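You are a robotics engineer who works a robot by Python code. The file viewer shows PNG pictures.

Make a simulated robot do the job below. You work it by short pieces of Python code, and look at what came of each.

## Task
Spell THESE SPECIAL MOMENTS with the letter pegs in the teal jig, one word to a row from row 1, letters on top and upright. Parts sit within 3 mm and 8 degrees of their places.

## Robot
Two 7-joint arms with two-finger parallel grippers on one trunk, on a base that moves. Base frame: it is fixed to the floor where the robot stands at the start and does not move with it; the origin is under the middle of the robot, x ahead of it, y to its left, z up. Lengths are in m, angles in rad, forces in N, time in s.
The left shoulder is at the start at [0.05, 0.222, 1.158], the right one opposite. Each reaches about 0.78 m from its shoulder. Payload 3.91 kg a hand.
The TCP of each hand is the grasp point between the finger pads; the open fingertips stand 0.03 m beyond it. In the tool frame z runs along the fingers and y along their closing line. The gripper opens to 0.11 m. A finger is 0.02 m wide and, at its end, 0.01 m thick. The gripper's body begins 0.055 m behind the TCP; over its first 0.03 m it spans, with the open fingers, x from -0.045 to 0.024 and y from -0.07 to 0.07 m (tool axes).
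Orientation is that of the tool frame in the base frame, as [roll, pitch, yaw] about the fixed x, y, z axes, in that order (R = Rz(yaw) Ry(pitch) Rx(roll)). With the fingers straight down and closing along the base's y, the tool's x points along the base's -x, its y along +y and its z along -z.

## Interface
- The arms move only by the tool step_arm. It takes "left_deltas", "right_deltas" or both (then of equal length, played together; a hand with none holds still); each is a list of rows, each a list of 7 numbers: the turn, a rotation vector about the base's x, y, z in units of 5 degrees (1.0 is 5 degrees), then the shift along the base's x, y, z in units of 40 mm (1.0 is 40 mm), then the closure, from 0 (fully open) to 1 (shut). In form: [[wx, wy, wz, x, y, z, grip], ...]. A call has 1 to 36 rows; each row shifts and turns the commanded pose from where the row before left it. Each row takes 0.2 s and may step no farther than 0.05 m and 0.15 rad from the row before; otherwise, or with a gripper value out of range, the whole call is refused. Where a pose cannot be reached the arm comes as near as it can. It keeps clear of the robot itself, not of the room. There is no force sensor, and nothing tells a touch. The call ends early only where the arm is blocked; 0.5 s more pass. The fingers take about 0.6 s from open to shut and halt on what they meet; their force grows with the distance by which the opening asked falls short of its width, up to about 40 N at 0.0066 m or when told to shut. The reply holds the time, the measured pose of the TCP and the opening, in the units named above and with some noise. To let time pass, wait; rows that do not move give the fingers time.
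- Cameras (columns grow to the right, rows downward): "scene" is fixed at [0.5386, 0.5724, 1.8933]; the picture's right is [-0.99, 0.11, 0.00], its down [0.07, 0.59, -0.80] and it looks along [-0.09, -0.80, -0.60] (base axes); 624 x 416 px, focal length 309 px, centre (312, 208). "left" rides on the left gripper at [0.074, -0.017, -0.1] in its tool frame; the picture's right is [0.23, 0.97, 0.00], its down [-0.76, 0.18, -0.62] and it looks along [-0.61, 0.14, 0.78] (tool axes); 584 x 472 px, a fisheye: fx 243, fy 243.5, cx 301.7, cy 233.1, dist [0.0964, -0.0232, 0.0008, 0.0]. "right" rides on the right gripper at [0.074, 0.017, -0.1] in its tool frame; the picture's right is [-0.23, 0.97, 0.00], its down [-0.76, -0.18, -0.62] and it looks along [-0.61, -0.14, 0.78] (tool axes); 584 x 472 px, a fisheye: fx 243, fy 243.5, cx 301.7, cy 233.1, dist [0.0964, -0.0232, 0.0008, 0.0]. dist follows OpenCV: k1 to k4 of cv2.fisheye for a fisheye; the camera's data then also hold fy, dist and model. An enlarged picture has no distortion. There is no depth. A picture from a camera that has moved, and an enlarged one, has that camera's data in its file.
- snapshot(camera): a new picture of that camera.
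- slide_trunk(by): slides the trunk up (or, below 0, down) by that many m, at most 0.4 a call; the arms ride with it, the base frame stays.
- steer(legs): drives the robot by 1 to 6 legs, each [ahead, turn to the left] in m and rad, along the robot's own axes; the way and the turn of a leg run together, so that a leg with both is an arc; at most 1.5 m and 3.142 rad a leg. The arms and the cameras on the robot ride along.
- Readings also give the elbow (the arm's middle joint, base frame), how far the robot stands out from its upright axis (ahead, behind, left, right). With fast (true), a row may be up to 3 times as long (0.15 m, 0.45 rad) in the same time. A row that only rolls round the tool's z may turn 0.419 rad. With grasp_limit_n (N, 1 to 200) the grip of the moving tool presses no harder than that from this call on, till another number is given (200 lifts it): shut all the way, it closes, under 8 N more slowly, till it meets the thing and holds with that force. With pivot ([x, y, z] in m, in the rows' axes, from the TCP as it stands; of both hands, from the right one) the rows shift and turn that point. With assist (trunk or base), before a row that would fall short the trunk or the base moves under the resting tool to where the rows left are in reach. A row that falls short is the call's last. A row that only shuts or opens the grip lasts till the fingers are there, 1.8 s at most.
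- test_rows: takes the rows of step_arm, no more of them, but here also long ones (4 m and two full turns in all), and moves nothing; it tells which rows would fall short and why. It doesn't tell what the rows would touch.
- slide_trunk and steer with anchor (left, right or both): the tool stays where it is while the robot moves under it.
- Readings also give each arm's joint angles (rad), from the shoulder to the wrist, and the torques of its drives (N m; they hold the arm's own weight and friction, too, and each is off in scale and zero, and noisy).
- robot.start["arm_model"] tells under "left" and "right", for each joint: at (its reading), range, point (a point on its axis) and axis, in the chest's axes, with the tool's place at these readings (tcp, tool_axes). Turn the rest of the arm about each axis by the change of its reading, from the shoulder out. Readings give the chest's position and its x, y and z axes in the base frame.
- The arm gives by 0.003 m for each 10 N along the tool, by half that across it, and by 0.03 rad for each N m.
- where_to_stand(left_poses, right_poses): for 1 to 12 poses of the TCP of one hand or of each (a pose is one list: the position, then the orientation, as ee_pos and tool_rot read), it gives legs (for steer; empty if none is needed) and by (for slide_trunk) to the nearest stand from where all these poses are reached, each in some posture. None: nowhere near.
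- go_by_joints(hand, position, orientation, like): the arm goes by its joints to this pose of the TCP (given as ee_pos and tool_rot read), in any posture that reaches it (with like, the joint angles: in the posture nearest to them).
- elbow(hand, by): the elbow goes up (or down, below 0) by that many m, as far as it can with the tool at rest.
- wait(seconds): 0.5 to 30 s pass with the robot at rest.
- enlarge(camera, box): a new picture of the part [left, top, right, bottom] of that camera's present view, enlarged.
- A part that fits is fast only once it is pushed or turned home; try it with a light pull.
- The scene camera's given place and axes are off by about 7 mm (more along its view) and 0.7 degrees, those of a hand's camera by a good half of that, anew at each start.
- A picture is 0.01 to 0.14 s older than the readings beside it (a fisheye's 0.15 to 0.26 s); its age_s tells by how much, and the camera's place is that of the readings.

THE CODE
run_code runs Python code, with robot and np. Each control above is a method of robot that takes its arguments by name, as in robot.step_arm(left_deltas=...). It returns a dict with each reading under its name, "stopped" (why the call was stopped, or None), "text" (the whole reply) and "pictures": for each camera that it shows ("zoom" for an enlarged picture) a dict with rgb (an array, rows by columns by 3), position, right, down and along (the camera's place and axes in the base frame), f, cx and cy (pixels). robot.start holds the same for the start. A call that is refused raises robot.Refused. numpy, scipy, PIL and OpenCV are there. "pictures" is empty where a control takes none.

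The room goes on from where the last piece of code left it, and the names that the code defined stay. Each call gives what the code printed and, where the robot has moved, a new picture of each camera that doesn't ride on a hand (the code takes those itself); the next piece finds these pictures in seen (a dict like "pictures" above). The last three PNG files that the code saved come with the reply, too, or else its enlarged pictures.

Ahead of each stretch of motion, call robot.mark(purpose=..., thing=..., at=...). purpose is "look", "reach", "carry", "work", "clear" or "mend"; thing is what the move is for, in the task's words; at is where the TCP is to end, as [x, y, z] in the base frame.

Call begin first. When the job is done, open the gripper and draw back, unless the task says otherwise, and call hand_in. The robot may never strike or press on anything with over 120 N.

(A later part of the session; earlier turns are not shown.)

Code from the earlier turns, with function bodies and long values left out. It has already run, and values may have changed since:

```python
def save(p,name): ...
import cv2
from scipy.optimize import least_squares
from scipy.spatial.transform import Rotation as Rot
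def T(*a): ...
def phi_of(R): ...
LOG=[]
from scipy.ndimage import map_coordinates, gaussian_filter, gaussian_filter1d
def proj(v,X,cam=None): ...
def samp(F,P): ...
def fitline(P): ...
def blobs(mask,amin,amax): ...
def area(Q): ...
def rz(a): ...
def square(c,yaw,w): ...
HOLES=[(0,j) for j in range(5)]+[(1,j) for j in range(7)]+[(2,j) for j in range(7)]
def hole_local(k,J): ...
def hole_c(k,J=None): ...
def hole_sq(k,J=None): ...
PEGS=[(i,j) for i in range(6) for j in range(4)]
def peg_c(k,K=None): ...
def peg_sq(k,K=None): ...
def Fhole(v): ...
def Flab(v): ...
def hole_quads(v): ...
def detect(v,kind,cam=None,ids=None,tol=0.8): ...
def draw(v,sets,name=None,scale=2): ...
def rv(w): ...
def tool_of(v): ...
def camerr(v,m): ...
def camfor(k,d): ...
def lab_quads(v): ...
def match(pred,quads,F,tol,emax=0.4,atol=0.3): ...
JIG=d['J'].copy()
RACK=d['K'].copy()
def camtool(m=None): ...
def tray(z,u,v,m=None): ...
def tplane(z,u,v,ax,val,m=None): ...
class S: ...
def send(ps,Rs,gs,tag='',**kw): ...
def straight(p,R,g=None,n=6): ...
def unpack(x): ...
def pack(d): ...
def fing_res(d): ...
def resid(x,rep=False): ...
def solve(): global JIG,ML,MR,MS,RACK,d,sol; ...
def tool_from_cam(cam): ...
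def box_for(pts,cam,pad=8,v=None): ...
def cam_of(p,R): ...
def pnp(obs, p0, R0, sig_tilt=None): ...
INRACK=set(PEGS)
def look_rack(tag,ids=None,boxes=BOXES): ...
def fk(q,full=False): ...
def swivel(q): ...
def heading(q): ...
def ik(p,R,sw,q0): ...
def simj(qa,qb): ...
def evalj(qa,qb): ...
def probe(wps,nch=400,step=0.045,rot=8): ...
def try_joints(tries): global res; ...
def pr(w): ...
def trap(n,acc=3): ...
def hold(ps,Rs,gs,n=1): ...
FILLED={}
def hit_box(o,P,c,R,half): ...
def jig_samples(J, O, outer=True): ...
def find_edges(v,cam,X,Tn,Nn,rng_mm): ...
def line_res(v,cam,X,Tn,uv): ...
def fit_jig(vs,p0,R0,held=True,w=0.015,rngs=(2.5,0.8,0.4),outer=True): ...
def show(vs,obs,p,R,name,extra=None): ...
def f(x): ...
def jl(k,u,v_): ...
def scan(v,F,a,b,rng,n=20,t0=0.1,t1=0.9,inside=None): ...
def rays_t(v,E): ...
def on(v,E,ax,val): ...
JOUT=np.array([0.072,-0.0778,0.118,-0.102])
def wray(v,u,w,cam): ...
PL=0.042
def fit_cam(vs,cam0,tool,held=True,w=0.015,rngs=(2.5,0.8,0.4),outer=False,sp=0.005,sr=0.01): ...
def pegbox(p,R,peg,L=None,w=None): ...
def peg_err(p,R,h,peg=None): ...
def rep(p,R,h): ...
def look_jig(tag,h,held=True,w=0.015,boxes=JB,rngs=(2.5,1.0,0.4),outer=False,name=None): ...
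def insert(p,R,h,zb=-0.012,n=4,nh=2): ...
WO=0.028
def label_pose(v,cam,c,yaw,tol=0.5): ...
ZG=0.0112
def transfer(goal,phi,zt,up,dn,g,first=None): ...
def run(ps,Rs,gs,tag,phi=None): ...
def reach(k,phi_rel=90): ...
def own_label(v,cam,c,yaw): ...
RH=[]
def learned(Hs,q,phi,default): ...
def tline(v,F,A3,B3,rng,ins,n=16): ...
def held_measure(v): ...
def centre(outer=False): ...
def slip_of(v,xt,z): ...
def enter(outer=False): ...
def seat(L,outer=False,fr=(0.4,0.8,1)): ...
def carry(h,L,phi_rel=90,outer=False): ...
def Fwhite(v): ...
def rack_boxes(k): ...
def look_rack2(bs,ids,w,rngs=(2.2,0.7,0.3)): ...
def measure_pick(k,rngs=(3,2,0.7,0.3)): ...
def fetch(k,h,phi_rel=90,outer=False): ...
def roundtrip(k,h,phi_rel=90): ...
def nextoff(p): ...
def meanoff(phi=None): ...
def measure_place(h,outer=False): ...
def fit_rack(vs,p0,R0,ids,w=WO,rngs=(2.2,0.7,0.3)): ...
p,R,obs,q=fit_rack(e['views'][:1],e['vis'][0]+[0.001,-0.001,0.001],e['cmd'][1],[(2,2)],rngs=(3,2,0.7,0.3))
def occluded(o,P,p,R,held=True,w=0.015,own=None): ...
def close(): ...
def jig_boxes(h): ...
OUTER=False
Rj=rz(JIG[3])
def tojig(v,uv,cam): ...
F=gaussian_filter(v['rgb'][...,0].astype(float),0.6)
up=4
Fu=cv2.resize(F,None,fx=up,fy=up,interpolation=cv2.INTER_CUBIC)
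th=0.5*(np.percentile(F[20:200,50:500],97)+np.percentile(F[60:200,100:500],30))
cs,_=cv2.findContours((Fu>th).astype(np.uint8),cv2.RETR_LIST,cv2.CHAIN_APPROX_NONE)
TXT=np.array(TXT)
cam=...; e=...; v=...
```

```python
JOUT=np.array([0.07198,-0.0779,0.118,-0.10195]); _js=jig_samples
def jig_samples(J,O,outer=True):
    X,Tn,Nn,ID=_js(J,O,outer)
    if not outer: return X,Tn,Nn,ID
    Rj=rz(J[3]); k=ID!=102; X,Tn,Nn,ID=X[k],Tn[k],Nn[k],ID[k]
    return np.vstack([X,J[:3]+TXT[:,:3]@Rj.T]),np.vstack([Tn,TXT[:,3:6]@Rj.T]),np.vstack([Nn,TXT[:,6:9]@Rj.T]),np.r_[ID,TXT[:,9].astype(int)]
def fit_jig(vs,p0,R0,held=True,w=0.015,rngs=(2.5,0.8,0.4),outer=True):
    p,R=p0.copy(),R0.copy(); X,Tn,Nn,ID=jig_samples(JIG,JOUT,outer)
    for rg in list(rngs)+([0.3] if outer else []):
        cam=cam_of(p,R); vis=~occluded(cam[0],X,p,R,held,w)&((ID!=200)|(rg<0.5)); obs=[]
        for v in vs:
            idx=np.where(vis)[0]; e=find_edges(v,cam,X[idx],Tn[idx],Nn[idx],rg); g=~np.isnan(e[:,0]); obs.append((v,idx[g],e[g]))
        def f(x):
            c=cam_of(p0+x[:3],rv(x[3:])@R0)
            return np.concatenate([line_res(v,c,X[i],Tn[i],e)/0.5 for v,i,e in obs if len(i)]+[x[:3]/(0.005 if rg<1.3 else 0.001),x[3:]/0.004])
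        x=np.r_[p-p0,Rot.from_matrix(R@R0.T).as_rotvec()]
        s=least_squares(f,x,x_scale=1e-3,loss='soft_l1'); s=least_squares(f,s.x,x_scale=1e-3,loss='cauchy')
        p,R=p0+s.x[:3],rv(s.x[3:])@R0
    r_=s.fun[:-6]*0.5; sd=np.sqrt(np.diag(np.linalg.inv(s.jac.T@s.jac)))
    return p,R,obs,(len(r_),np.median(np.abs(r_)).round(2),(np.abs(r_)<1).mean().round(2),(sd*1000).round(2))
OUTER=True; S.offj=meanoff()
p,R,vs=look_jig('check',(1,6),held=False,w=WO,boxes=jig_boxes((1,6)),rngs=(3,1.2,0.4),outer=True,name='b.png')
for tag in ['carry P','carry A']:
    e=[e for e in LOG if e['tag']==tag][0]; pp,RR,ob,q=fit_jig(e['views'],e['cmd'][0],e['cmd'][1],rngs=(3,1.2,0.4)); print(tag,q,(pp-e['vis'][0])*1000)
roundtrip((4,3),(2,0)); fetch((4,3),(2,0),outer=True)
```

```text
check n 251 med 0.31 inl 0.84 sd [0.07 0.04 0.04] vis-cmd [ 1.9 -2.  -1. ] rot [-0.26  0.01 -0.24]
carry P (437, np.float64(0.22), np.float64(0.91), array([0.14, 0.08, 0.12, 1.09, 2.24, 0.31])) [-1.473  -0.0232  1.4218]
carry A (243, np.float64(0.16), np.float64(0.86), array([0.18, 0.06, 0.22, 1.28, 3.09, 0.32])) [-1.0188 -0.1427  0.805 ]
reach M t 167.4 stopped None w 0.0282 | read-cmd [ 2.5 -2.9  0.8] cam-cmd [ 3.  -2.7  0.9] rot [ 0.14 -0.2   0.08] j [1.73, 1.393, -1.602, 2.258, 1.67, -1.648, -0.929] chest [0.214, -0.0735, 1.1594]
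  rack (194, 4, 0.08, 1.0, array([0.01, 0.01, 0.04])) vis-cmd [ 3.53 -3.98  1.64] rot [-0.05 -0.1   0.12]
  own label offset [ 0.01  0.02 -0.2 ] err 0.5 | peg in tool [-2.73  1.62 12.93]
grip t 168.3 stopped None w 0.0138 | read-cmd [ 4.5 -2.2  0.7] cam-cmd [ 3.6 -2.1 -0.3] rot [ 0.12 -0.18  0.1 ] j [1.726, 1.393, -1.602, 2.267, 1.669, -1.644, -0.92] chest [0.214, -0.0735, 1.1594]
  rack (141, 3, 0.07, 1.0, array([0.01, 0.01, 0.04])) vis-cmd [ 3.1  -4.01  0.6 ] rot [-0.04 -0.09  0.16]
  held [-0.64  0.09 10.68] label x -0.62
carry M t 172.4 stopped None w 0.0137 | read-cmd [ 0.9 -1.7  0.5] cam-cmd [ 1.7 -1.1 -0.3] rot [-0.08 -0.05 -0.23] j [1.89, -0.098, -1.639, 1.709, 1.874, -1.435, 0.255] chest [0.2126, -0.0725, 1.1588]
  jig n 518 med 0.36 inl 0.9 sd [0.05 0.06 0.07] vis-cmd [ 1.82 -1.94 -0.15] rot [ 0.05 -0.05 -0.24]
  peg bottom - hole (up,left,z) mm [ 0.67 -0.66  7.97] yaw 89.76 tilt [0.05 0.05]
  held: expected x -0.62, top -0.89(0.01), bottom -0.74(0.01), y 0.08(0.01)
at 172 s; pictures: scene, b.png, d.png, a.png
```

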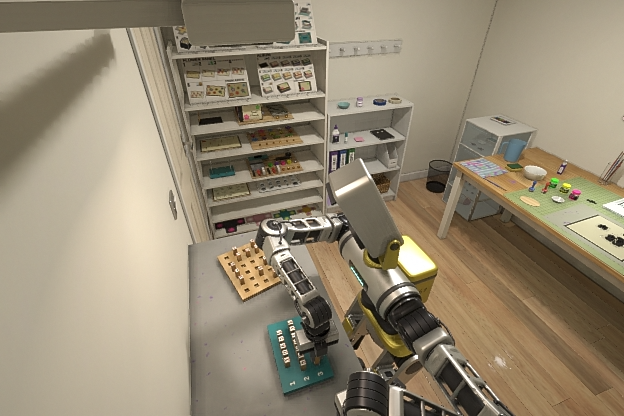

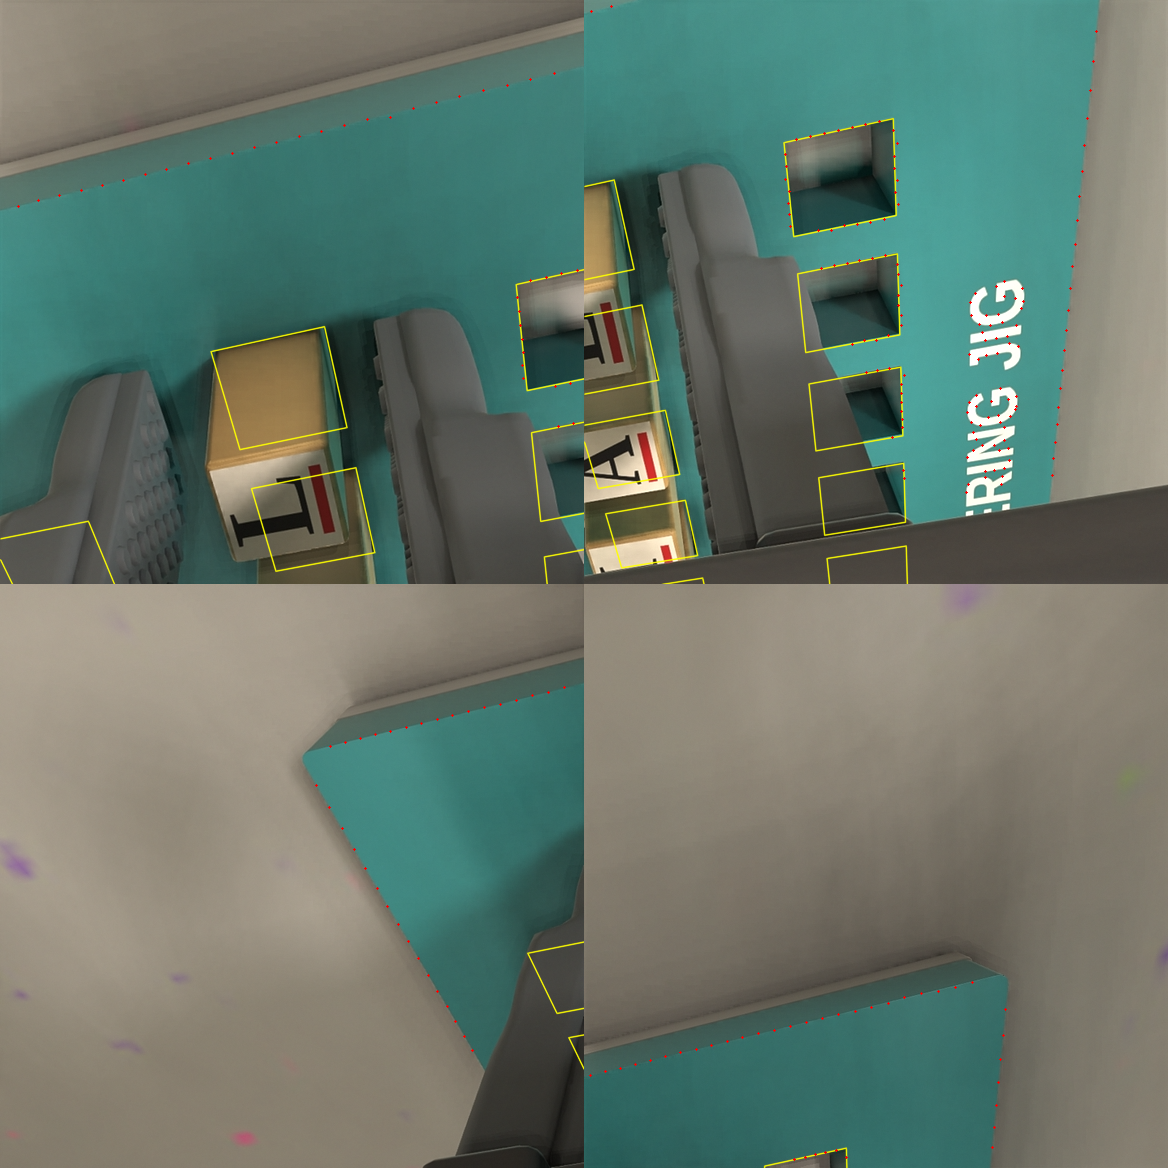

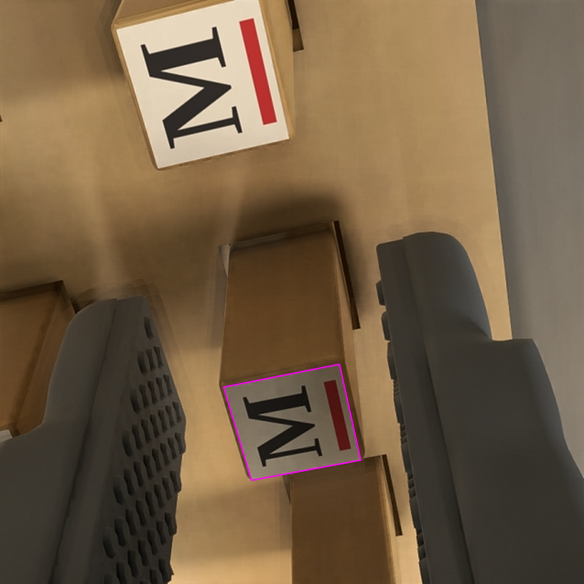

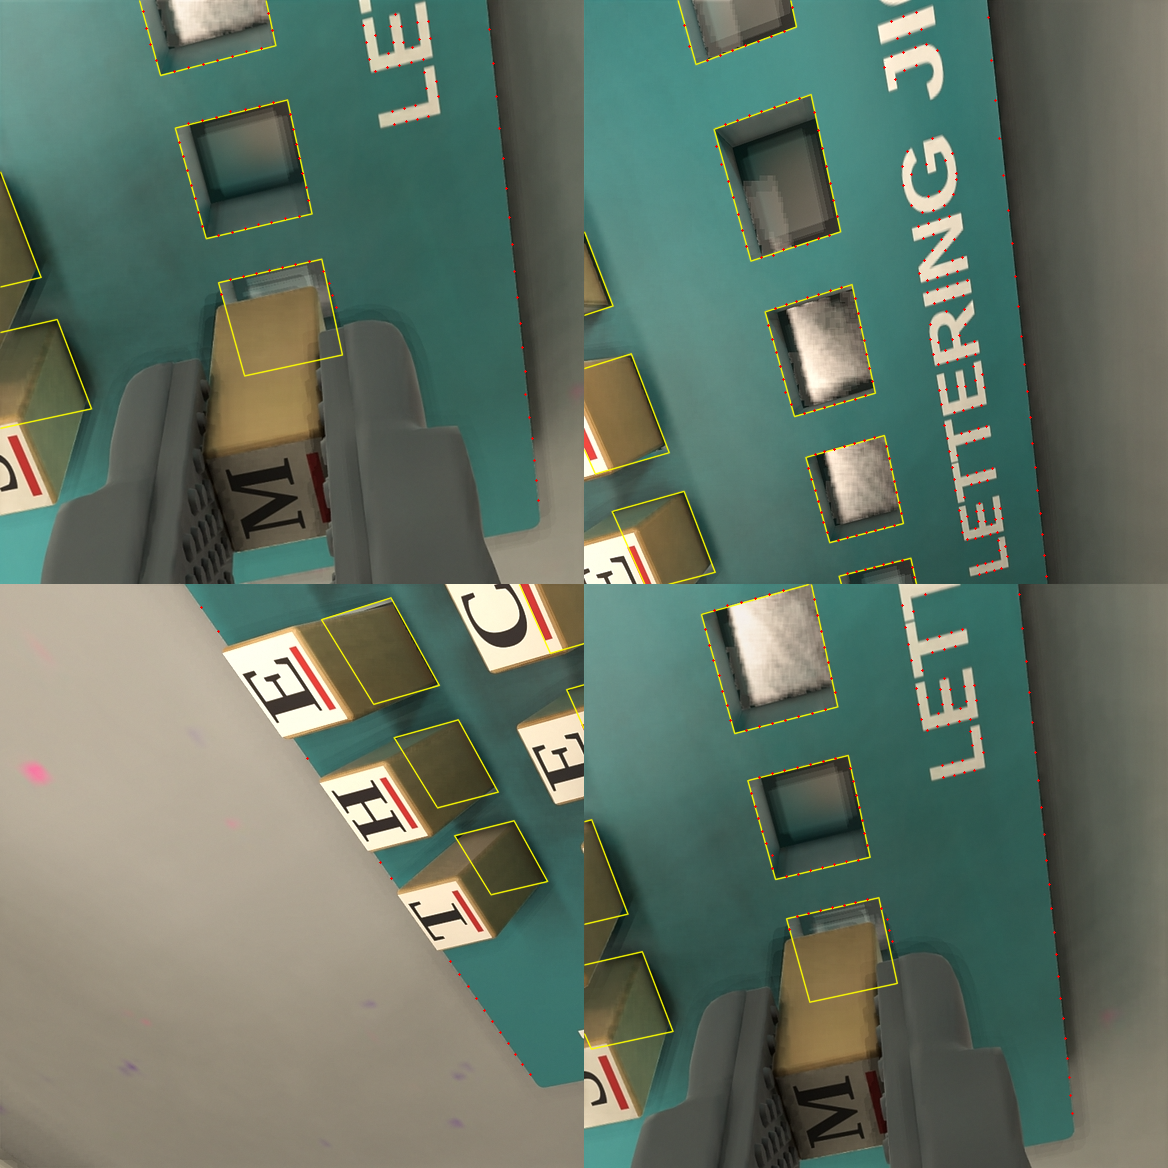

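```python
e=LOG[-1]; p,R=e['vis']
def byclass(e,p,R,held=True,w=0.015):
    cam=cam_of(p,R); X,Tn,Nn,ID=jig_samples(JIG,JOUT,True); vis=~occluded(cam[0],X,p,R,held,w); out={}
    for v in e['views']:
        idx=np.where(vis)[0]; E=find_edges(v,cam,X[idx],Tn[idx],Nn[idx],0.3); g=~np.isnan(E[:,0]); idx=idx[g]
        P=tojig(v,E[g],cam)@rz(JIG[3]).T+JIG[:3]; dn=((P-X[idx])*Nn[idx]).sum(1)*1000
        for i,a in zip(idx,dn): out.setdefault((int(ID[i]) if ID[i]>=100 else 0,tuple(np.round(rz(JIG[3]).T@Nn[i])[:2].astype(int).tolist())),[]).append(a)
    for k in sorted(out):
        if len(out[k])>8: print('   ',k,len(out[k]),np.median(out[k]).round(3))
p1,R1,ob,q=fit_jig(e['views'],p,R,rngs=(1.0,0.4),outer=False); print(q,(p1-p)*1000,np.degrees(Rot.from_matrix(R1@R.T).as_rotvec())); rep(p,R,(2,0)); rep(p1,R1,(2,0)); byclass(e,p1,R1)
keep=dict(FILLED)
for tag,nf in [('carry P',6),('carry A',10)]:
    e=[e for e in LOG if e['tag']==tag][0]; FILLED.clear(); FILLED.update({h:keep[h] for h in HOLES[:nf]})
    pp,RR,ob,q=fit_jig(e['views'],e['cmd'][0]+[0.0007,-0.001,0],e['cmd'][1],rngs=(3,1.2,0.4)); print(tag,q,(pp-e['vis'][0])*1000); byclass(e,*e['vis'])
FILLED.clear(); FILLED.update(keep)
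```

```text
(223, np.float64(0.17), np.float64(0.94), array([0.23, 0.1 , 0.08, 1.56, 3.73, 0.39])) [-0.0769  0.0313  0.1073] [ 0.0171 -0.0579 -0.0254]
  peg bottom - hole (up,left,z) mm [ 0.67 -0.66  7.97] yaw 89.76 tilt [0.05 0.05]
  peg bottom - hole (up,left,z) mm [ 0.66 -0.61  8.07] yaw 89.73 tilt [0.11 0.06]
    (0, (-1, 0)) 55 -0.005
    (0, (0, -1)) 62 0.011
    (0, (0, 1)) 56 0.023
    (0, (1, 0)) 50 -0.01
    (100, (-1, 0)) 16 -0.219
    (101, (1, 0)) 61 -0.086
    (200, (-1, 0)) 37 0.047
    (200, (0, -1)) 56 -0.145
    (200, (0, 1)) 67 0.172
    (200, (1, 0)) 52 0.001
carry P (670, np.float64(0.23), np.float64(0.84), array([0.06, 0.05, 0.05, 0.73, 0.88, 0.18])) [-0.2775 -0.1845  0.1563]
    (0, (-1, 0)) 112 0.006
    (0, (0, -1)) 130 0.006
    (0, (0, 1)) 126 0.015
    (0, (1, 0)) 126 0.01
    (200, (-1, 0)) 20 0.115
    (200, (0, -1)) 49 -0.224
    (200, (0, 1)) 54 0.243
    (200, (1, 0)) 45 -0.058
carry A (325, np.float64(0.13), np.float64(0.84), array([0.08, 0.05, 0.08, 0.82, 1.26, 0.24])) [-0.1262 -0.037   0.0489]
    (0, (-1, 0)) 60 0.002
    (0, (0, -1)) 87 0.002
    (0, (0, 1)) 68 0.003
    (0, (1, 0)) 71 0.007
    (200, (1, 0)) 20 -0.066
at 172 s; pictures: none, as the robot has not moved
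```

```python
e0=[e for e in LOG if e['tag']=='carry S' and abs(phi_of(e['cmd'][1])-12)<5][0]; oc=rz(JIG[3]).T@(cam_of(*e0['vis'])[0]-JIG[:3])
TXT[:,:3]=TXT[:,:3]+(oc-TXT[:,:3])*(0.0003/oc[2])
S.offj=meanoff(); measure_place((2,0),True)
def cycle(prev,k,h,rel=90):
    enter(True); seat(prev,True); roundtrip(k,h,rel); fetch(k,h,rel,outer=True)
cycle('M',(1,2),(2,1)); cycle('O',(3,3),(2,2))
```

```text
jig n 520 med 0.22 inl 0.95 sd [0.04 0.05 0.05] vis-cmd [ 1.86 -1.8  -0.13] rot [-0.04 -0.02 -0.29]
  peg bottom - hole (up,left,z) mm [ 0.71 -0.61  7.98] yaw 89.71 tilt [ 0.02 -0.04]
  held: expected x -0.62, top -0.88(0.01), bottom -0.74(0.01), y 0.07(0.01)
enter t 173.5 stopped None w 0.0137 | read-cmd [-0.5 -2.5  0.4] cam-cmd [ 1.1 -0.9  0. ] rot [-0.05 -0.01 -0.25] j [1.888, -0.105, -1.67, 1.716, 1.869, -1.401, 0.258] chest [0.2134, -0.0732, 1.1584]
  jig n 480 med 0.22 inl 0.95 sd [0.04 0.04 0.05] vis-cmd [ 1.37 -1.66 -0.89] rot [-0.07 -0.04 -0.23]
  peg bottom - hole (up,left,z) mm [-0.27 -0.02 -3.39] yaw 89.77 tilt [ 0.04 -0.07]
  depth -3.40 slip -0.00
seat t 174.4 stopped None w 0.0137 | read-cmd [ 1.2 -2.1  0.7] cam-cmd [ 1.1 -0.6  0.3] rot [ 0.08 -0.08 -0.22] j [1.873, -0.106, -1.686, 1.719, 1.85, -1.386, 0.262] chest [0.2132, -0.0733, 1.1584]
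  jig n 439 med 0.23 inl 0.96 sd [0.04 0.04 0.05] vis-cmd [ 1.95 -1.71  0.64] rot [-0.03  0.04 -0.16]
  peg bottom - hole (up,left,z) mm [  0.5  -0.2 -11.6] yaw 89.84 tilt [-0.04 -0.03]
  depth -11.57 slip 0.03
open t 175.1 stopped None w 0.0279 | read-cmd [ 1.2 -2.2  0.5] cam-cmd [ 1.1 -0.6  0.1] rot [ 0.05 -0.1  -0.22] j [1.873, -0.106, -1.686, 1.721, 1.85, -1.388, 0.264] chest [0.2134, -0.0732, 1.1584]
  jig n 425 med 0.22 inl 0.95 sd [0.04 0.04 0.05] vis-cmd [ 1.94 -1.88 -0.82] rot [ 0.01 -0.01 -0.23]
  rests at [ 0.42 -1.12  1.92  0.35] fit 2.8
reach O t 181.2 stopped None w 0.0279 | read-cmd [ 0.3 -0.7  0.6] cam-cmd [ 3.1 -2.1  0. ] rot [ 0.06  0.02 -0.16] j [2.101, 1.391, -2.053, 1.827, 1.67, -1.588, 1.765] chest [0.2127, -0.0733, 1.1594]
  rack (168, 5, 0.13, 0.98, array([0.01, 0.01, 0.02])) vis-cmd [ 1.63 -3.43  0.35] rot [ 0.04 -0.01 -0.11]
  own label offset [-0.05  0.07 -0.04] err 0.7 | peg in tool [ 2.47 -0.12 11.09]
grip t 182.3 stopped None w 0.014 | read-cmd [ 0.3 -0.8  0.4] cam-cmd [ 3.1 -2.2 -0.1] rot [ 0.07  0.   -0.17] j [2.101, 1.391, -2.053, 1.827, 1.67, -1.588, 1.765] chest [0.2127, -0.0733, 1.1594]
  rack (161, 4, 0.11, 1.0, array([0.01, 0.01, 0.01])) vis-cmd [ 1.64 -3.45  0.18] rot [ 0.06 -0.03 -0.09]
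  held [ 2.49 -0.12 10.92] label x 2.45
carry O t 188.2 stopped None w 0.014 | read-cmd [ 2.6 -0.5 -0.8] cam-cmd [ 3.3 -1.4  0.2] rot [ 0.15 -0.13 -0.13] j [1.904, -0.037, -1.656, 1.785, 1.878, -1.408, 0.262] chest [0.2132, -0.073, 1.1601]
  jig n 565 med 0.16 inl 0.92 sd [0.03 0.04 0.05] vis-cmd [ 2.12 -1.16 -0.59] rot [ 0.1  -0.07 -0.08]
  peg bottom - hole (up,left,z) mm [0.81 0.44 7.57] yaw 89.92 tilt [0.07 0.1 ]
  held: expected x 2.45, top 2.45(0.01), bottom 2.51(0.00), y 0.03(0.01)
enter t 189.3 stopped None w 0.014 | read-cmd [ 1.8 -0.3  0.8] cam-cmd [ 2.2 -0.3  0.6] rot [ 0.1  -0.03 -0.18] j [1.888, -0.038, -1.674, 1.794, 1.857, -1.395, 0.269] chest [0.2131, -0.073, 1.1601]
  jig n 532 med 0.19 inl 0.93 sd [0.03 0.04 0.05] vis-cmd [ 2.5  -1.21  0.51] rot [ 0.13 -0.09 -0.1 ]
  peg bottom - hole (up,left,z) mm [ 0.6   0.08 -1.84] yaw 89.9 tilt [0.09 0.13]
  depth -1.83 slip 0.01
seat t 190.2 stopped None w 0.014 | read-cmd [ 2.1  0.1 -0.7] cam-cmd [ 2.5 -0.9  0.1] rot [ 0.26 -0.13 -0.15] j [1.871, -0.042, -1.691, 1.799, 1.834, -1.377, 0.278] chest [0.2131, -0.0731, 1.1602]
  jig n 467 med 0.2 inl 0.94 sd [0.03 0.03 0.03] vis-cmd [ 2.85 -1.28  1.17] rot [ 0.12 -0.05 -0.16]
  peg bottom - hole (up,left,z) mm [  0.53  -0.04 -11.62] yaw 89.84 tilt [0.05 0.12]
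  depth -11.61 slip 0.02
open t 190.8 stopped None w 0.0281 | read-cmd [ 1.9  0.1 -0.9] cam-cmd [ 2.4 -1.  -0.1] rot [ 0.23 -0.13 -0.13] j [1.871, -0.042, -1.691, 1.801, 1.834, -1.377, 0.278] chest [0.2132, -0.073, 1.1601]
  jig n 432 med 0.16 inl 0.94 sd [0.03 0.03 0.04] vis-cmd [ 2.76 -1.35  0.06] rot [ 0.2  -0.06 -0.12]
  rests at [ 0.16 -1.44  2.55  2.32] fit 7.3
reach M t 195.1 stopped None w 0.0281 | read-cmd [ 2.4 -0.3 -0.2] cam-cmd [ 2.3 -0.2  0.6] rot [-0.    0.14  0.02] j [1.772, 1.461, -1.653, 2.176, 1.656, -1.655, -1.075] chest [0.213, -0.0726, 1.1604]
  rack (267, 8, 0.07, 1.0, array([0.01, 0.01, 0.03])) vis-cmd [ 3.71 -2.49  0.37] rot [0.02 0.22 0.07]
  own label offset [ 0.02  0.01 -0.22] err 0.7 | peg in tool [-0.25  1.74 11.05]
grip t 196.0 stopped None w 0.0144 | read-cmd [ 3.9 -0.3  0. ] cam-cmd [ 2.8  0.6 -0. ] rot [-0.01  0.17  0.03] j [1.77, 1.461, -1.651, 2.18, 1.658, -1.655, -1.073] chest [0.213, -0.0726, 1.1604]
  rack (236, 7, 0.08, 1.0, array([0.01, 0.01, 0.05])) vis-cmd [ 3.88 -1.92  0.23] rot [0.02 0.21 0.04]
  held [ 0.35  0.94 11.02] label x 0.32
carry M t 200.1 stopped None w 0.0142 | read-cmd [ 2.2 -3.3 -0.6] cam-cmd [ 1.7 -1.9  1.3] rot [0.13 0.03 0.03] j [1.925, 0.047, -1.672, 1.881, 1.887, -1.389, 0.264] chest [0.2128, -0.0731, 1.1601]
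  jig n 557 med 0.16 inl 0.94 sd [0.04 0.06 0.04] vis-cmd [ 1.82 -2.13 -0.15] rot [ 0.12 -0.01  0.03]
  peg bottom - hole (up,left,z) mm [-0.29 -0.42  7.79] yaw 90.03 tilt [0.01 0.12]
  held: expected x 0.32, top 0.37(0.01), bottom 0.48(0.01), y -0.11(0.02)
at 200 s; pictures: scene, c.png, d.png, a.png
```

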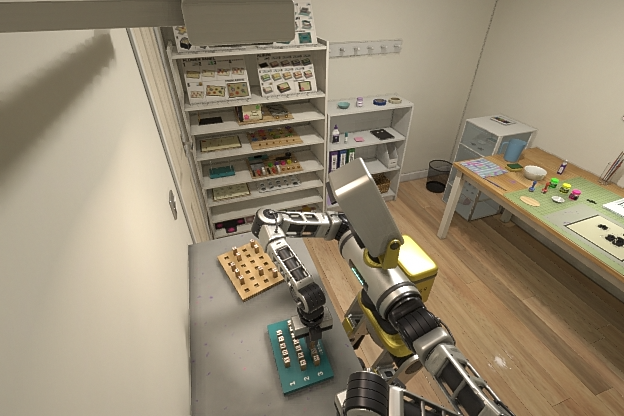

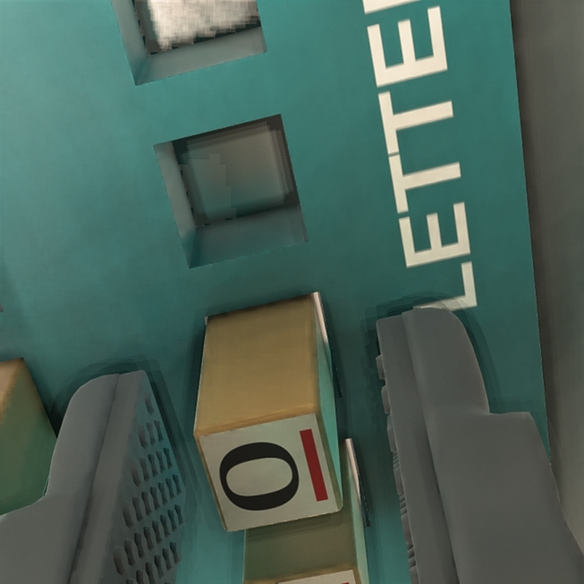

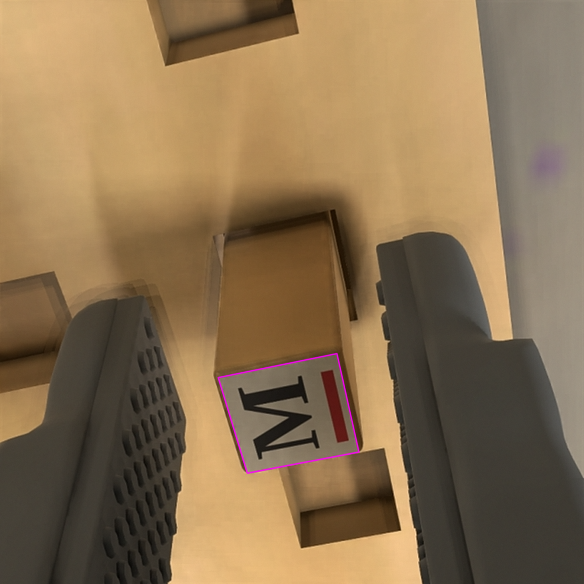

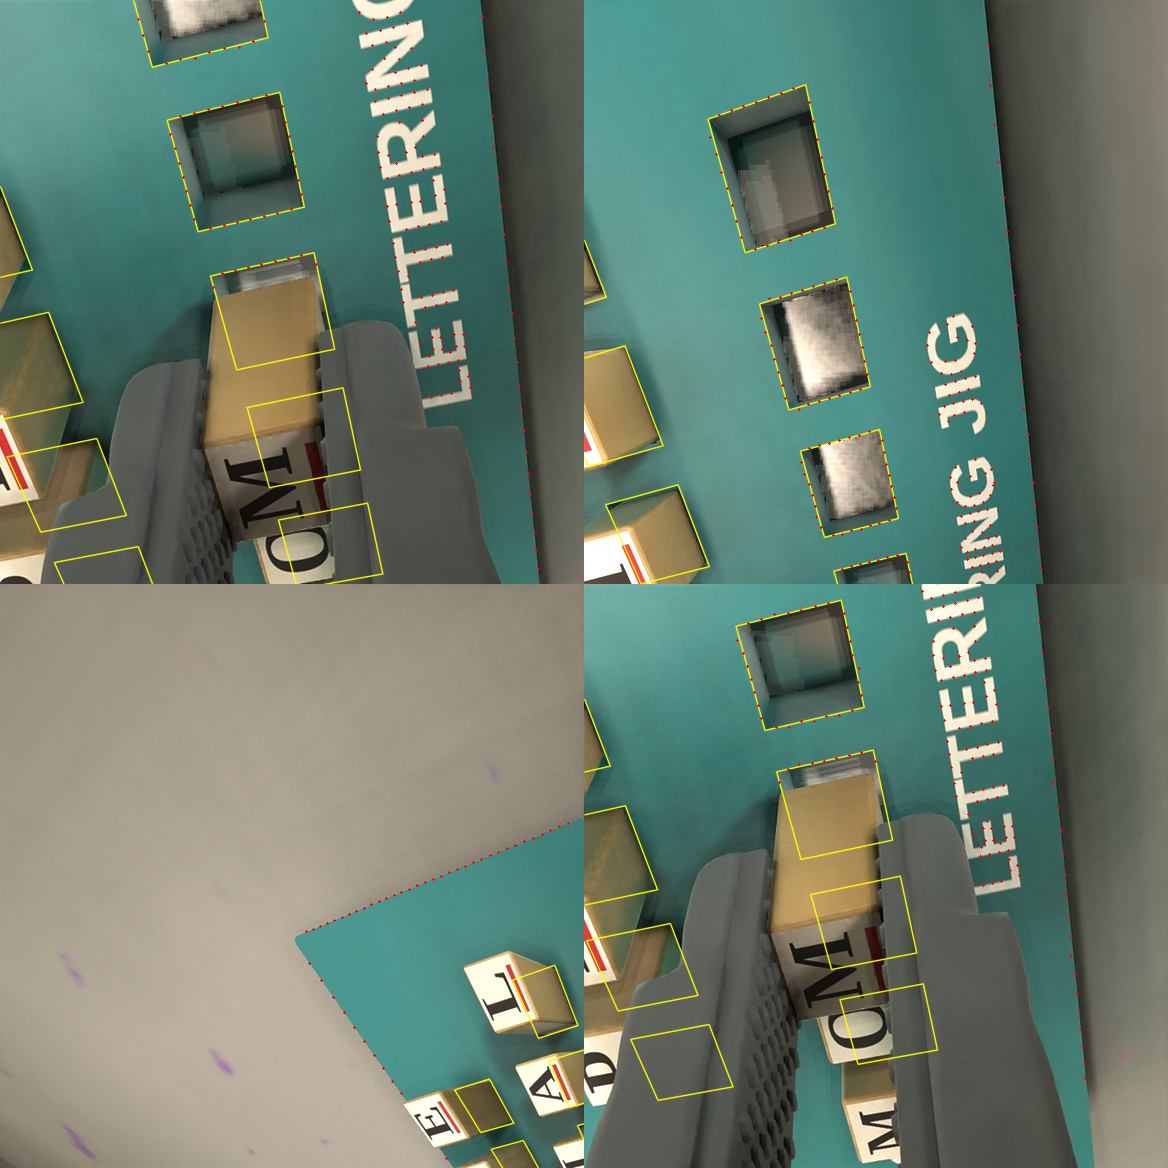

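```python
def learned(Hs,q,phi,default):
    return meanoff(102)+(np.array([0.0,-0.0008,0.0007]) if phi<0 else np.array([0.0009,-0.0018,0.0007]))
cycle('M',(5,3),(2,3)); cycle('E',(3,0),(2,4))
```

```text
enter t 201.2 stopped None w 0.0142 | read-cmd [ 1.3 -1.5  0.1] cam-cmd [1.9 0.4 0.7] rot [0.09 0.02 0.06] j [1.929, 0.038, -1.702, 1.881, 1.883, -1.36, 0.262] chest [0.2131, -0.0734, 1.1562]
  jig n 554 med 0.17 inl 0.93 sd [0.03 0.04 0.04] vis-cmd [ 2.09 -1.1  -0.2 ] rot [0.05 0.02 0.02]
  peg bottom - hole (up,left,z) mm [ 0.31  0.67 -2.89] yaw 90.02 tilt [-0.02  0.05]
  depth -2.90 slip -0.01
seat t 202.1 stopped None w 0.0142 | read-cmd [ 1.6 -1.2  1.4] cam-cmd [ 2.2 -0.8  2.5] rot [0.06 0.02 0.01] j [1.913, 0.035, -1.717, 1.885, 1.862, -1.344, 0.269] chest [0.2129, -0.0735, 1.1563]
  jig n 535 med 0.18 inl 0.91 sd [0.02 0.04 0.04] vis-cmd [ 2.52 -0.6   0.77] rot [ 0.09  0.08 -0.  ]
  peg bottom - hole (up,left,z) mm [  0.53   0.65 -11.97] yaw 90.0 tilt [-0.08  0.09]
  depth -11.97 slip -0.00
open t 202.7 stopped None w 0.0281 | read-cmd [ 3.1 -0.2 -0.7] cam-cmd [1.6 0.  0.7] rot [0.11 0.1  0.06] j [1.911, 0.033, -1.719, 1.887, 1.861, -1.342, 0.269] chest [0.2131, -0.0733, 1.1562]
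  jig n 405 med 0.18 inl 0.93 sd [0.03 0.05 0.06] vis-cmd [ 2.58 -0.6  -0.53] rot [0.1  0.05 0.  ]
  rests at [ 0.06 -0.87  2.56  2.24] fit 6.8
reach E t 208.8 stopped None w 0.0281 | read-cmd [ 4.3 -1.5  1.6] cam-cmd [ 4.9 -1.9  0.8] rot [ 0.02 -0.12 -0.31] j [2.197, 1.244, -2.119, 2.328, 1.745, -1.48, 2.374] chest [0.2129, -0.0737, 1.1614]
  rack (68, 2, 0.1, 1.0, array([0.01, 0.09, 0.15])) vis-cmd [ 3.47 -1.42  1.56] rot [-0.78  0.01 -0.32]
  own label offset [ 0.07 -0.17 -0.69] err 3.7 | peg in tool [ 0.07 -1.45 12.4 ]
grip t 210.1 stopped None w 0.0138 | read-cmd [4.5 1.2 1.7] cam-cmd [ 4.1 -0.6  0.8] rot [ 0.04 -0.06 -0.25] j [2.196, 1.246, -2.121, 2.332, 1.742, -1.478, 2.377] chest [0.2129, -0.0737, 1.1613]
  rack (22, 1, 0.03, 1.0, array([3.74, 1.37, 3.1 ])) vis-cmd [ 3.3  -1.35  1.32] rot [ 0.05 -0.04 -0.12]
  few labels: grip height from the open picture
  held [ 0.02 -0.44 11.56] label x -0.42
carry E t 216.0 stopped None w 0.0138 | read-cmd [ 3.1 -0.4  0.3] cam-cmd [ 2.7 -0.6  1. ] rot [ 0.29  0.13 -0.17] j [1.881, 0.131, -1.637, 1.955, 1.85, -1.429, 0.274] chest [0.2128, -0.0731, 1.1587]
  jig n 515 med 0.18 inl 0.95 sd [0.04 0.06 0.04] vis-cmd [ 3.8  -0.27 -0.87] rot [ 0.39  0.13 -0.1 ]
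  peg bottom - hole (up,left,z) mm [1.8  1.13 6.96] yaw 89.9 tilt [-0.13  0.39]
  held: expected x -0.42, top -0.41(0.01), bottom -0.64(0.01), y 0.06(0.02)
enter t 217.1 stopped None w 0.0138 | read-cmd [ 1.7  0.1 -0.9] cam-cmd [ 3.6 -0.6 -0.2] rot [ 0.33  0.19 -0.13] j [1.864, 0.129, -1.655, 1.969, 1.824, -1.414, 0.284] chest [0.2128, -0.0731, 1.1587]
  jig n 479 med 0.22 inl 0.94 sd [0.04 0.06 0.04] vis-cmd [ 3.42  0.22 -0.41] rot [ 0.34  0.08 -0.17]
  peg bottom - hole (up,left,z) mm [ 0.37  0.85 -2.92] yaw 89.83 tilt [-0.08  0.34]
  depth -2.92 slip 0.00
seat t 218.0 stopped None w 0.0138 | read-cmd [4.2 0.1 2.1] cam-cmd [3.5 0.3 1.4] rot [ 0.31  0.22 -0.08] j [1.857, 0.124, -1.688, 1.974, 1.805, -1.384, 0.29] chest [0.2138, -0.0734, 1.1619]
  jig n 453 med 0.23 inl 0.89 sd [0.03 0.05 0.05] vis-cmd [3.49 0.03 1.02] rot [ 0.29  0.13 -0.18]
  peg bottom - hole (up,left,z) mm [  0.39   0.27 -11.66] yaw 89.82 tilt [-0.13  0.29]
  depth -11.66 slip 0.00
open t 218.6 stopped None w 0.0279 | read-cmd [ 4.1 -0.   2. ] cam-cmd [3.4 0.3 1.4] rot [ 0.3   0.21 -0.08] j [1.857, 0.124, -1.688, 1.974, 1.805, -1.384, 0.29] chest [0.2138, -0.0733, 1.1619]
  jig n 340 med 0.2 inl 0.9 sd [0.03 0.07 0.07] vis-cmd [ 3.49 -0.01 -0.33] rot [ 0.34  0.09 -0.15]
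  rests at [ 0.27 -0.4   1.32  1.19] fit 5.1
reach N t 224.7 stopped None w 0.0279 | read-cmd [ 3.4 -0.5  0.1] cam-cmd [ 3.7 -1.6  1.5] rot [-0.02  0.11 -0.15] j [2.019, 1.033, -2.051, 1.73, 1.78, -1.454, 1.977] chest [0.2126, -0.0741, 1.1602]
  rack (200, 4, 0.1, 0.98, array([0.01, 0.01, 0.03])) vis-cmd [ 4.29 -1.78  0.89] rot [ 0.03 -0.   -0.05]
  own label offset [ 0.02 -0.11 -0.94] err 3.8 | peg in tool [ 0.84 -1.24 11.63]
grip t 225.9 stopped None w 0.0139 | read-cmd [4.3 0.4 0.7] cam-cmd [5.1 0.1 1.9] rot [-0.19  0.17 -0.04] j [2.019, 1.033, -2.049, 1.733, 1.78, -1.454, 1.983] chest [0.2126, -0.0741, 1.1602]
  rack (143, 3, 0.09, 1.0, array([0.01, 0.01, 0.04])) vis-cmd [ 4.49 -1.22  1.17] rot [ 0.02 -0.09 -0.06]
  held [-0.15 -0.82 11.61] label x 0.5
carry N t 231.8 stopped None w 0.0139 | read-cmd [ 0.9  0.3 -0.3] cam-cmd [1.8 0.3 0.1] rot [ 0.1  -0.12 -0.17] j [1.902, 0.202, -1.648, 2.03, 1.859, -1.421, 0.272] chest [0.2128, -0.0734, 1.1582]
  jig n 408 med 0.21 inl 0.94 sd [0.03 0.08 0.03] vis-cmd [ 3.07 -0.6  -0.29] rot [ 0.17 -0.08 -0.13]
  peg bottom - hole (up,left,z) mm [0.4  0.29 7.45] yaw 89.87 tilt [0.08 0.17]
  held: expected x 0.50, top 0.52(0.00), bottom 0.56(0.02), y 0.14(0.01)
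at 232 s; pictures: scene, c.png, d.png, a.png
```

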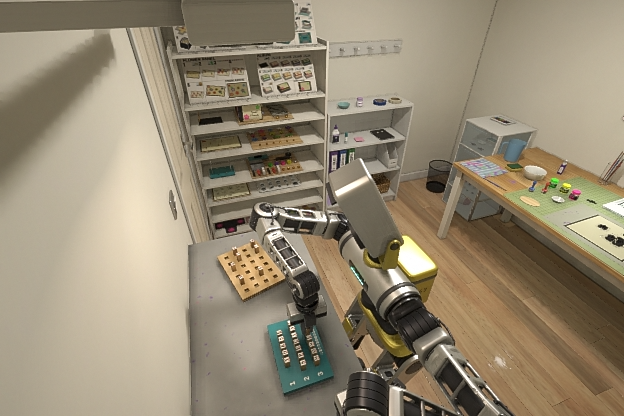

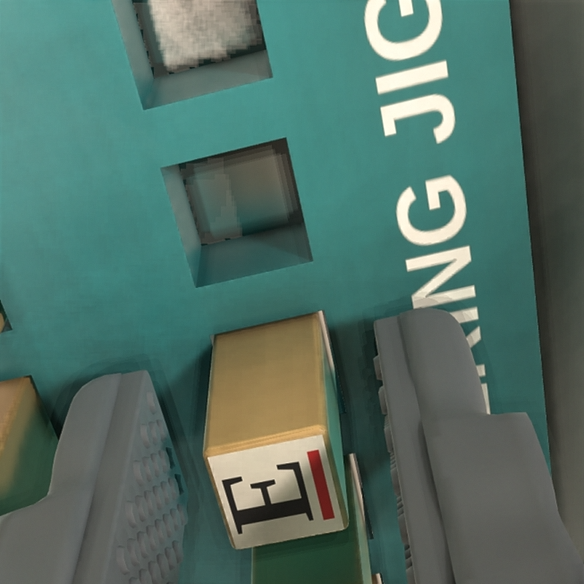

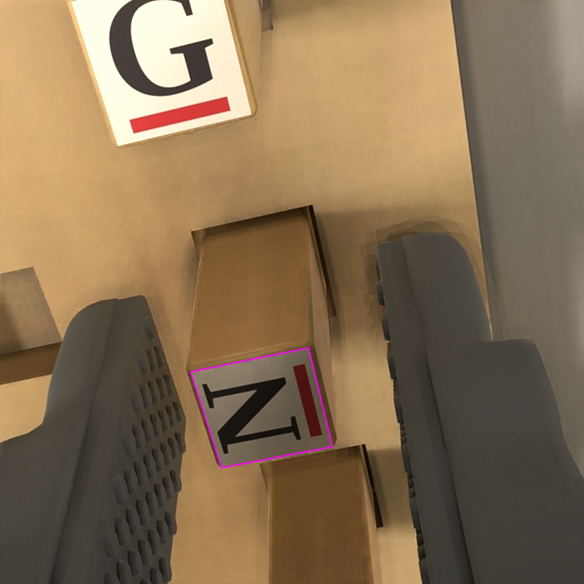

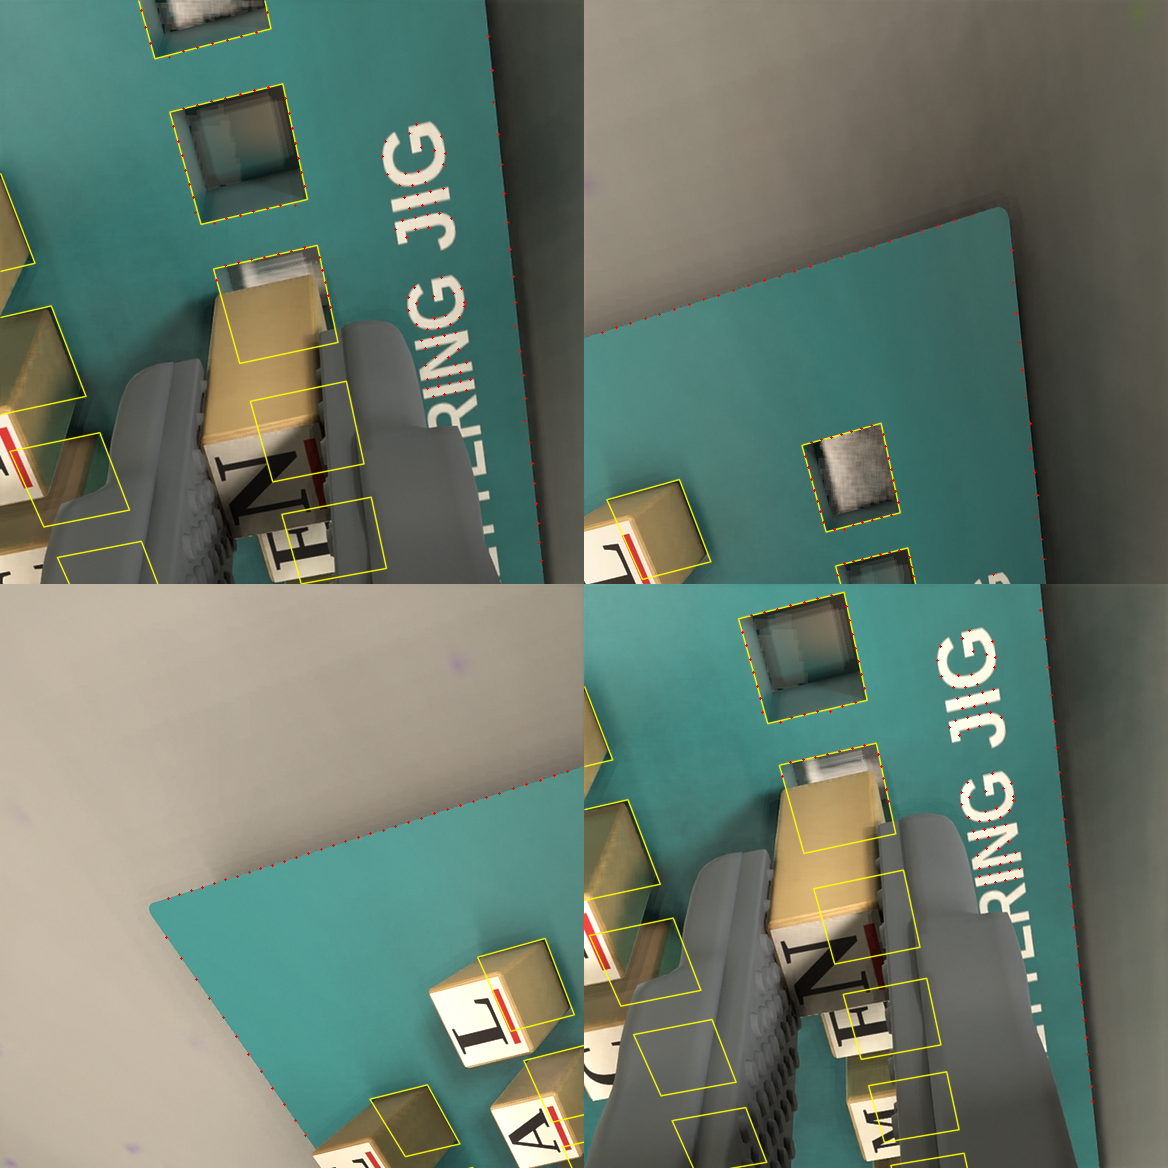

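```python
_mo=meanoff
def meanoff(phi=None):
    phi=S.phi if phi is None else phi
    return _mo(102)+(np.array([0.0003,-0.0003,0]) if abs(phi-12)<20 else 0)   # the older crosswise readings predate the drift
cycle('N',(0,1),(2,6),0)
```

```text
enter t 232.9 stopped None w 0.0139 | read-cmd [ 3.8 -0.3 -0.3] cam-cmd [ 2.6 -0.1 -0.4] rot [ 0.11  0.02 -0.02] j [1.883, 0.201, -1.667, 2.035, 1.833, -1.405, 0.276] chest [0.2127, -0.0734, 1.1582]
  jig n 376 med 0.23 inl 0.92 sd [0.03 0.07 0.03] vis-cmd [ 3.29 -0.18  0.01] rot [ 0.18 -0.06 -0.13]
  peg bottom - hole (up,left,z) mm [ 0.38  0.43 -2.67] yaw 89.87 tilt [0.06 0.18]
  depth -2.66 slip 0.00
seat t 233.8 stopped None w 0.0139 | read-cmd [ 3.3 -0.1 -0.2] cam-cmd [3.7 0.  0.1] rot [ 0.09 -0.09 -0.18] j [1.868, 0.197, -1.686, 2.042, 1.806, -1.391, 0.286] chest [0.2127, -0.0735, 1.1583]
  jig n 332 med 0.22 inl 0.91 sd [0.02 0.06 0.03] vis-cmd [ 3.66 -0.11  1.74] rot [ 0.1  -0.06 -0.21]
  peg bottom - hole (up,left,z) mm [  0.53   0.09 -11.02] yaw 89.79 tilt [0.06 0.1 ]
  depth -11.03 slip -0.00
open t 234.4 stopped None w 0.0282 | read-cmd [ 3.3 -0.1 -0.3] cam-cmd [ 3.7 -0.   0.1] rot [ 0.07 -0.09 -0.18] j [1.868, 0.197, -1.686, 2.042, 1.806, -1.391, 0.286] chest [0.2128, -0.0734, 1.1582]
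  jig n 257 med 0.22 inl 0.85 sd [0.03 0.11 0.1 ] vis-cmd [ 3.69 -0.33 -0.  ] rot [ 0.17 -0.08 -0.18]
  rests at [ 0.15 -1.69  2.62  2.18] fit 7.0
reach S t 238.8 stopped None w 0.0282 | read-cmd [ 4.1 -0.2 -0.1] cam-cmd [ 3.5 -1.   1. ] rot [ 0.19  0.09 -0.35] j [1.782, 1.278, -1.717, 1.56, 1.632, -1.628, -1.508] chest [0.2127, -0.0738, 1.1576]
  rack (165, 4, 0.11, 1.0, array([0.01, 0.03, 0.04])) vis-cmd [ 4.68 -3.06  0.51] rot [ 0.01  0.17 -0.3 ]
  own label offset [ 0.01  0.01 -0.08] err 0.4 | peg in tool [-1.06  0.09 11.34]
grip t 240.0 stopped None w 0.0139 | read-cmd [ 4.2  0.  -0.2] cam-cmd [3.4 0.1 1.1] rot [0.08 0.07 0.04] j [1.782, 1.278, -1.717, 1.56, 1.632, -1.628, -1.518] chest [0.2127, -0.0738, 1.1576]
  rack (60, 3, 0.04, 1.0, array([0.14, 0.09, 0.16])) vis-cmd [ 4.71 -2.01  0.16] rot [0.1  0.2  0.21]
  held [-0.13  0.61 11.  ] label x -0.09
carry S t 244.5 stopped None w 0.0139 | read-cmd [ 2.  -1.  -0.2] cam-cmd [2.6 1.  1.3] rot [ 0.01 -0.11  0.11] j [2.019, 0.351, -1.752, 2.166, 1.915, -1.328, 1.778] chest [0.2127, -0.0738, 1.1576]
  jig n 420 med 0.19 inl 0.91 sd [0.09 0.05 0.04] vis-cmd [ 3.07 -0.4  -0.68] rot [ 0.12 -0.03  0.08]
  peg bottom - hole (up,left,z) mm [-0.3   0.44  7.15] yaw 0.08 tilt [0.03 0.12]
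  held: expected x -0.09, top -0.28(0.01), bottom -0.13(0.01), y 0.22(0.01)
at 245 s; pictures: scene, c.png, d.png, a.png
```

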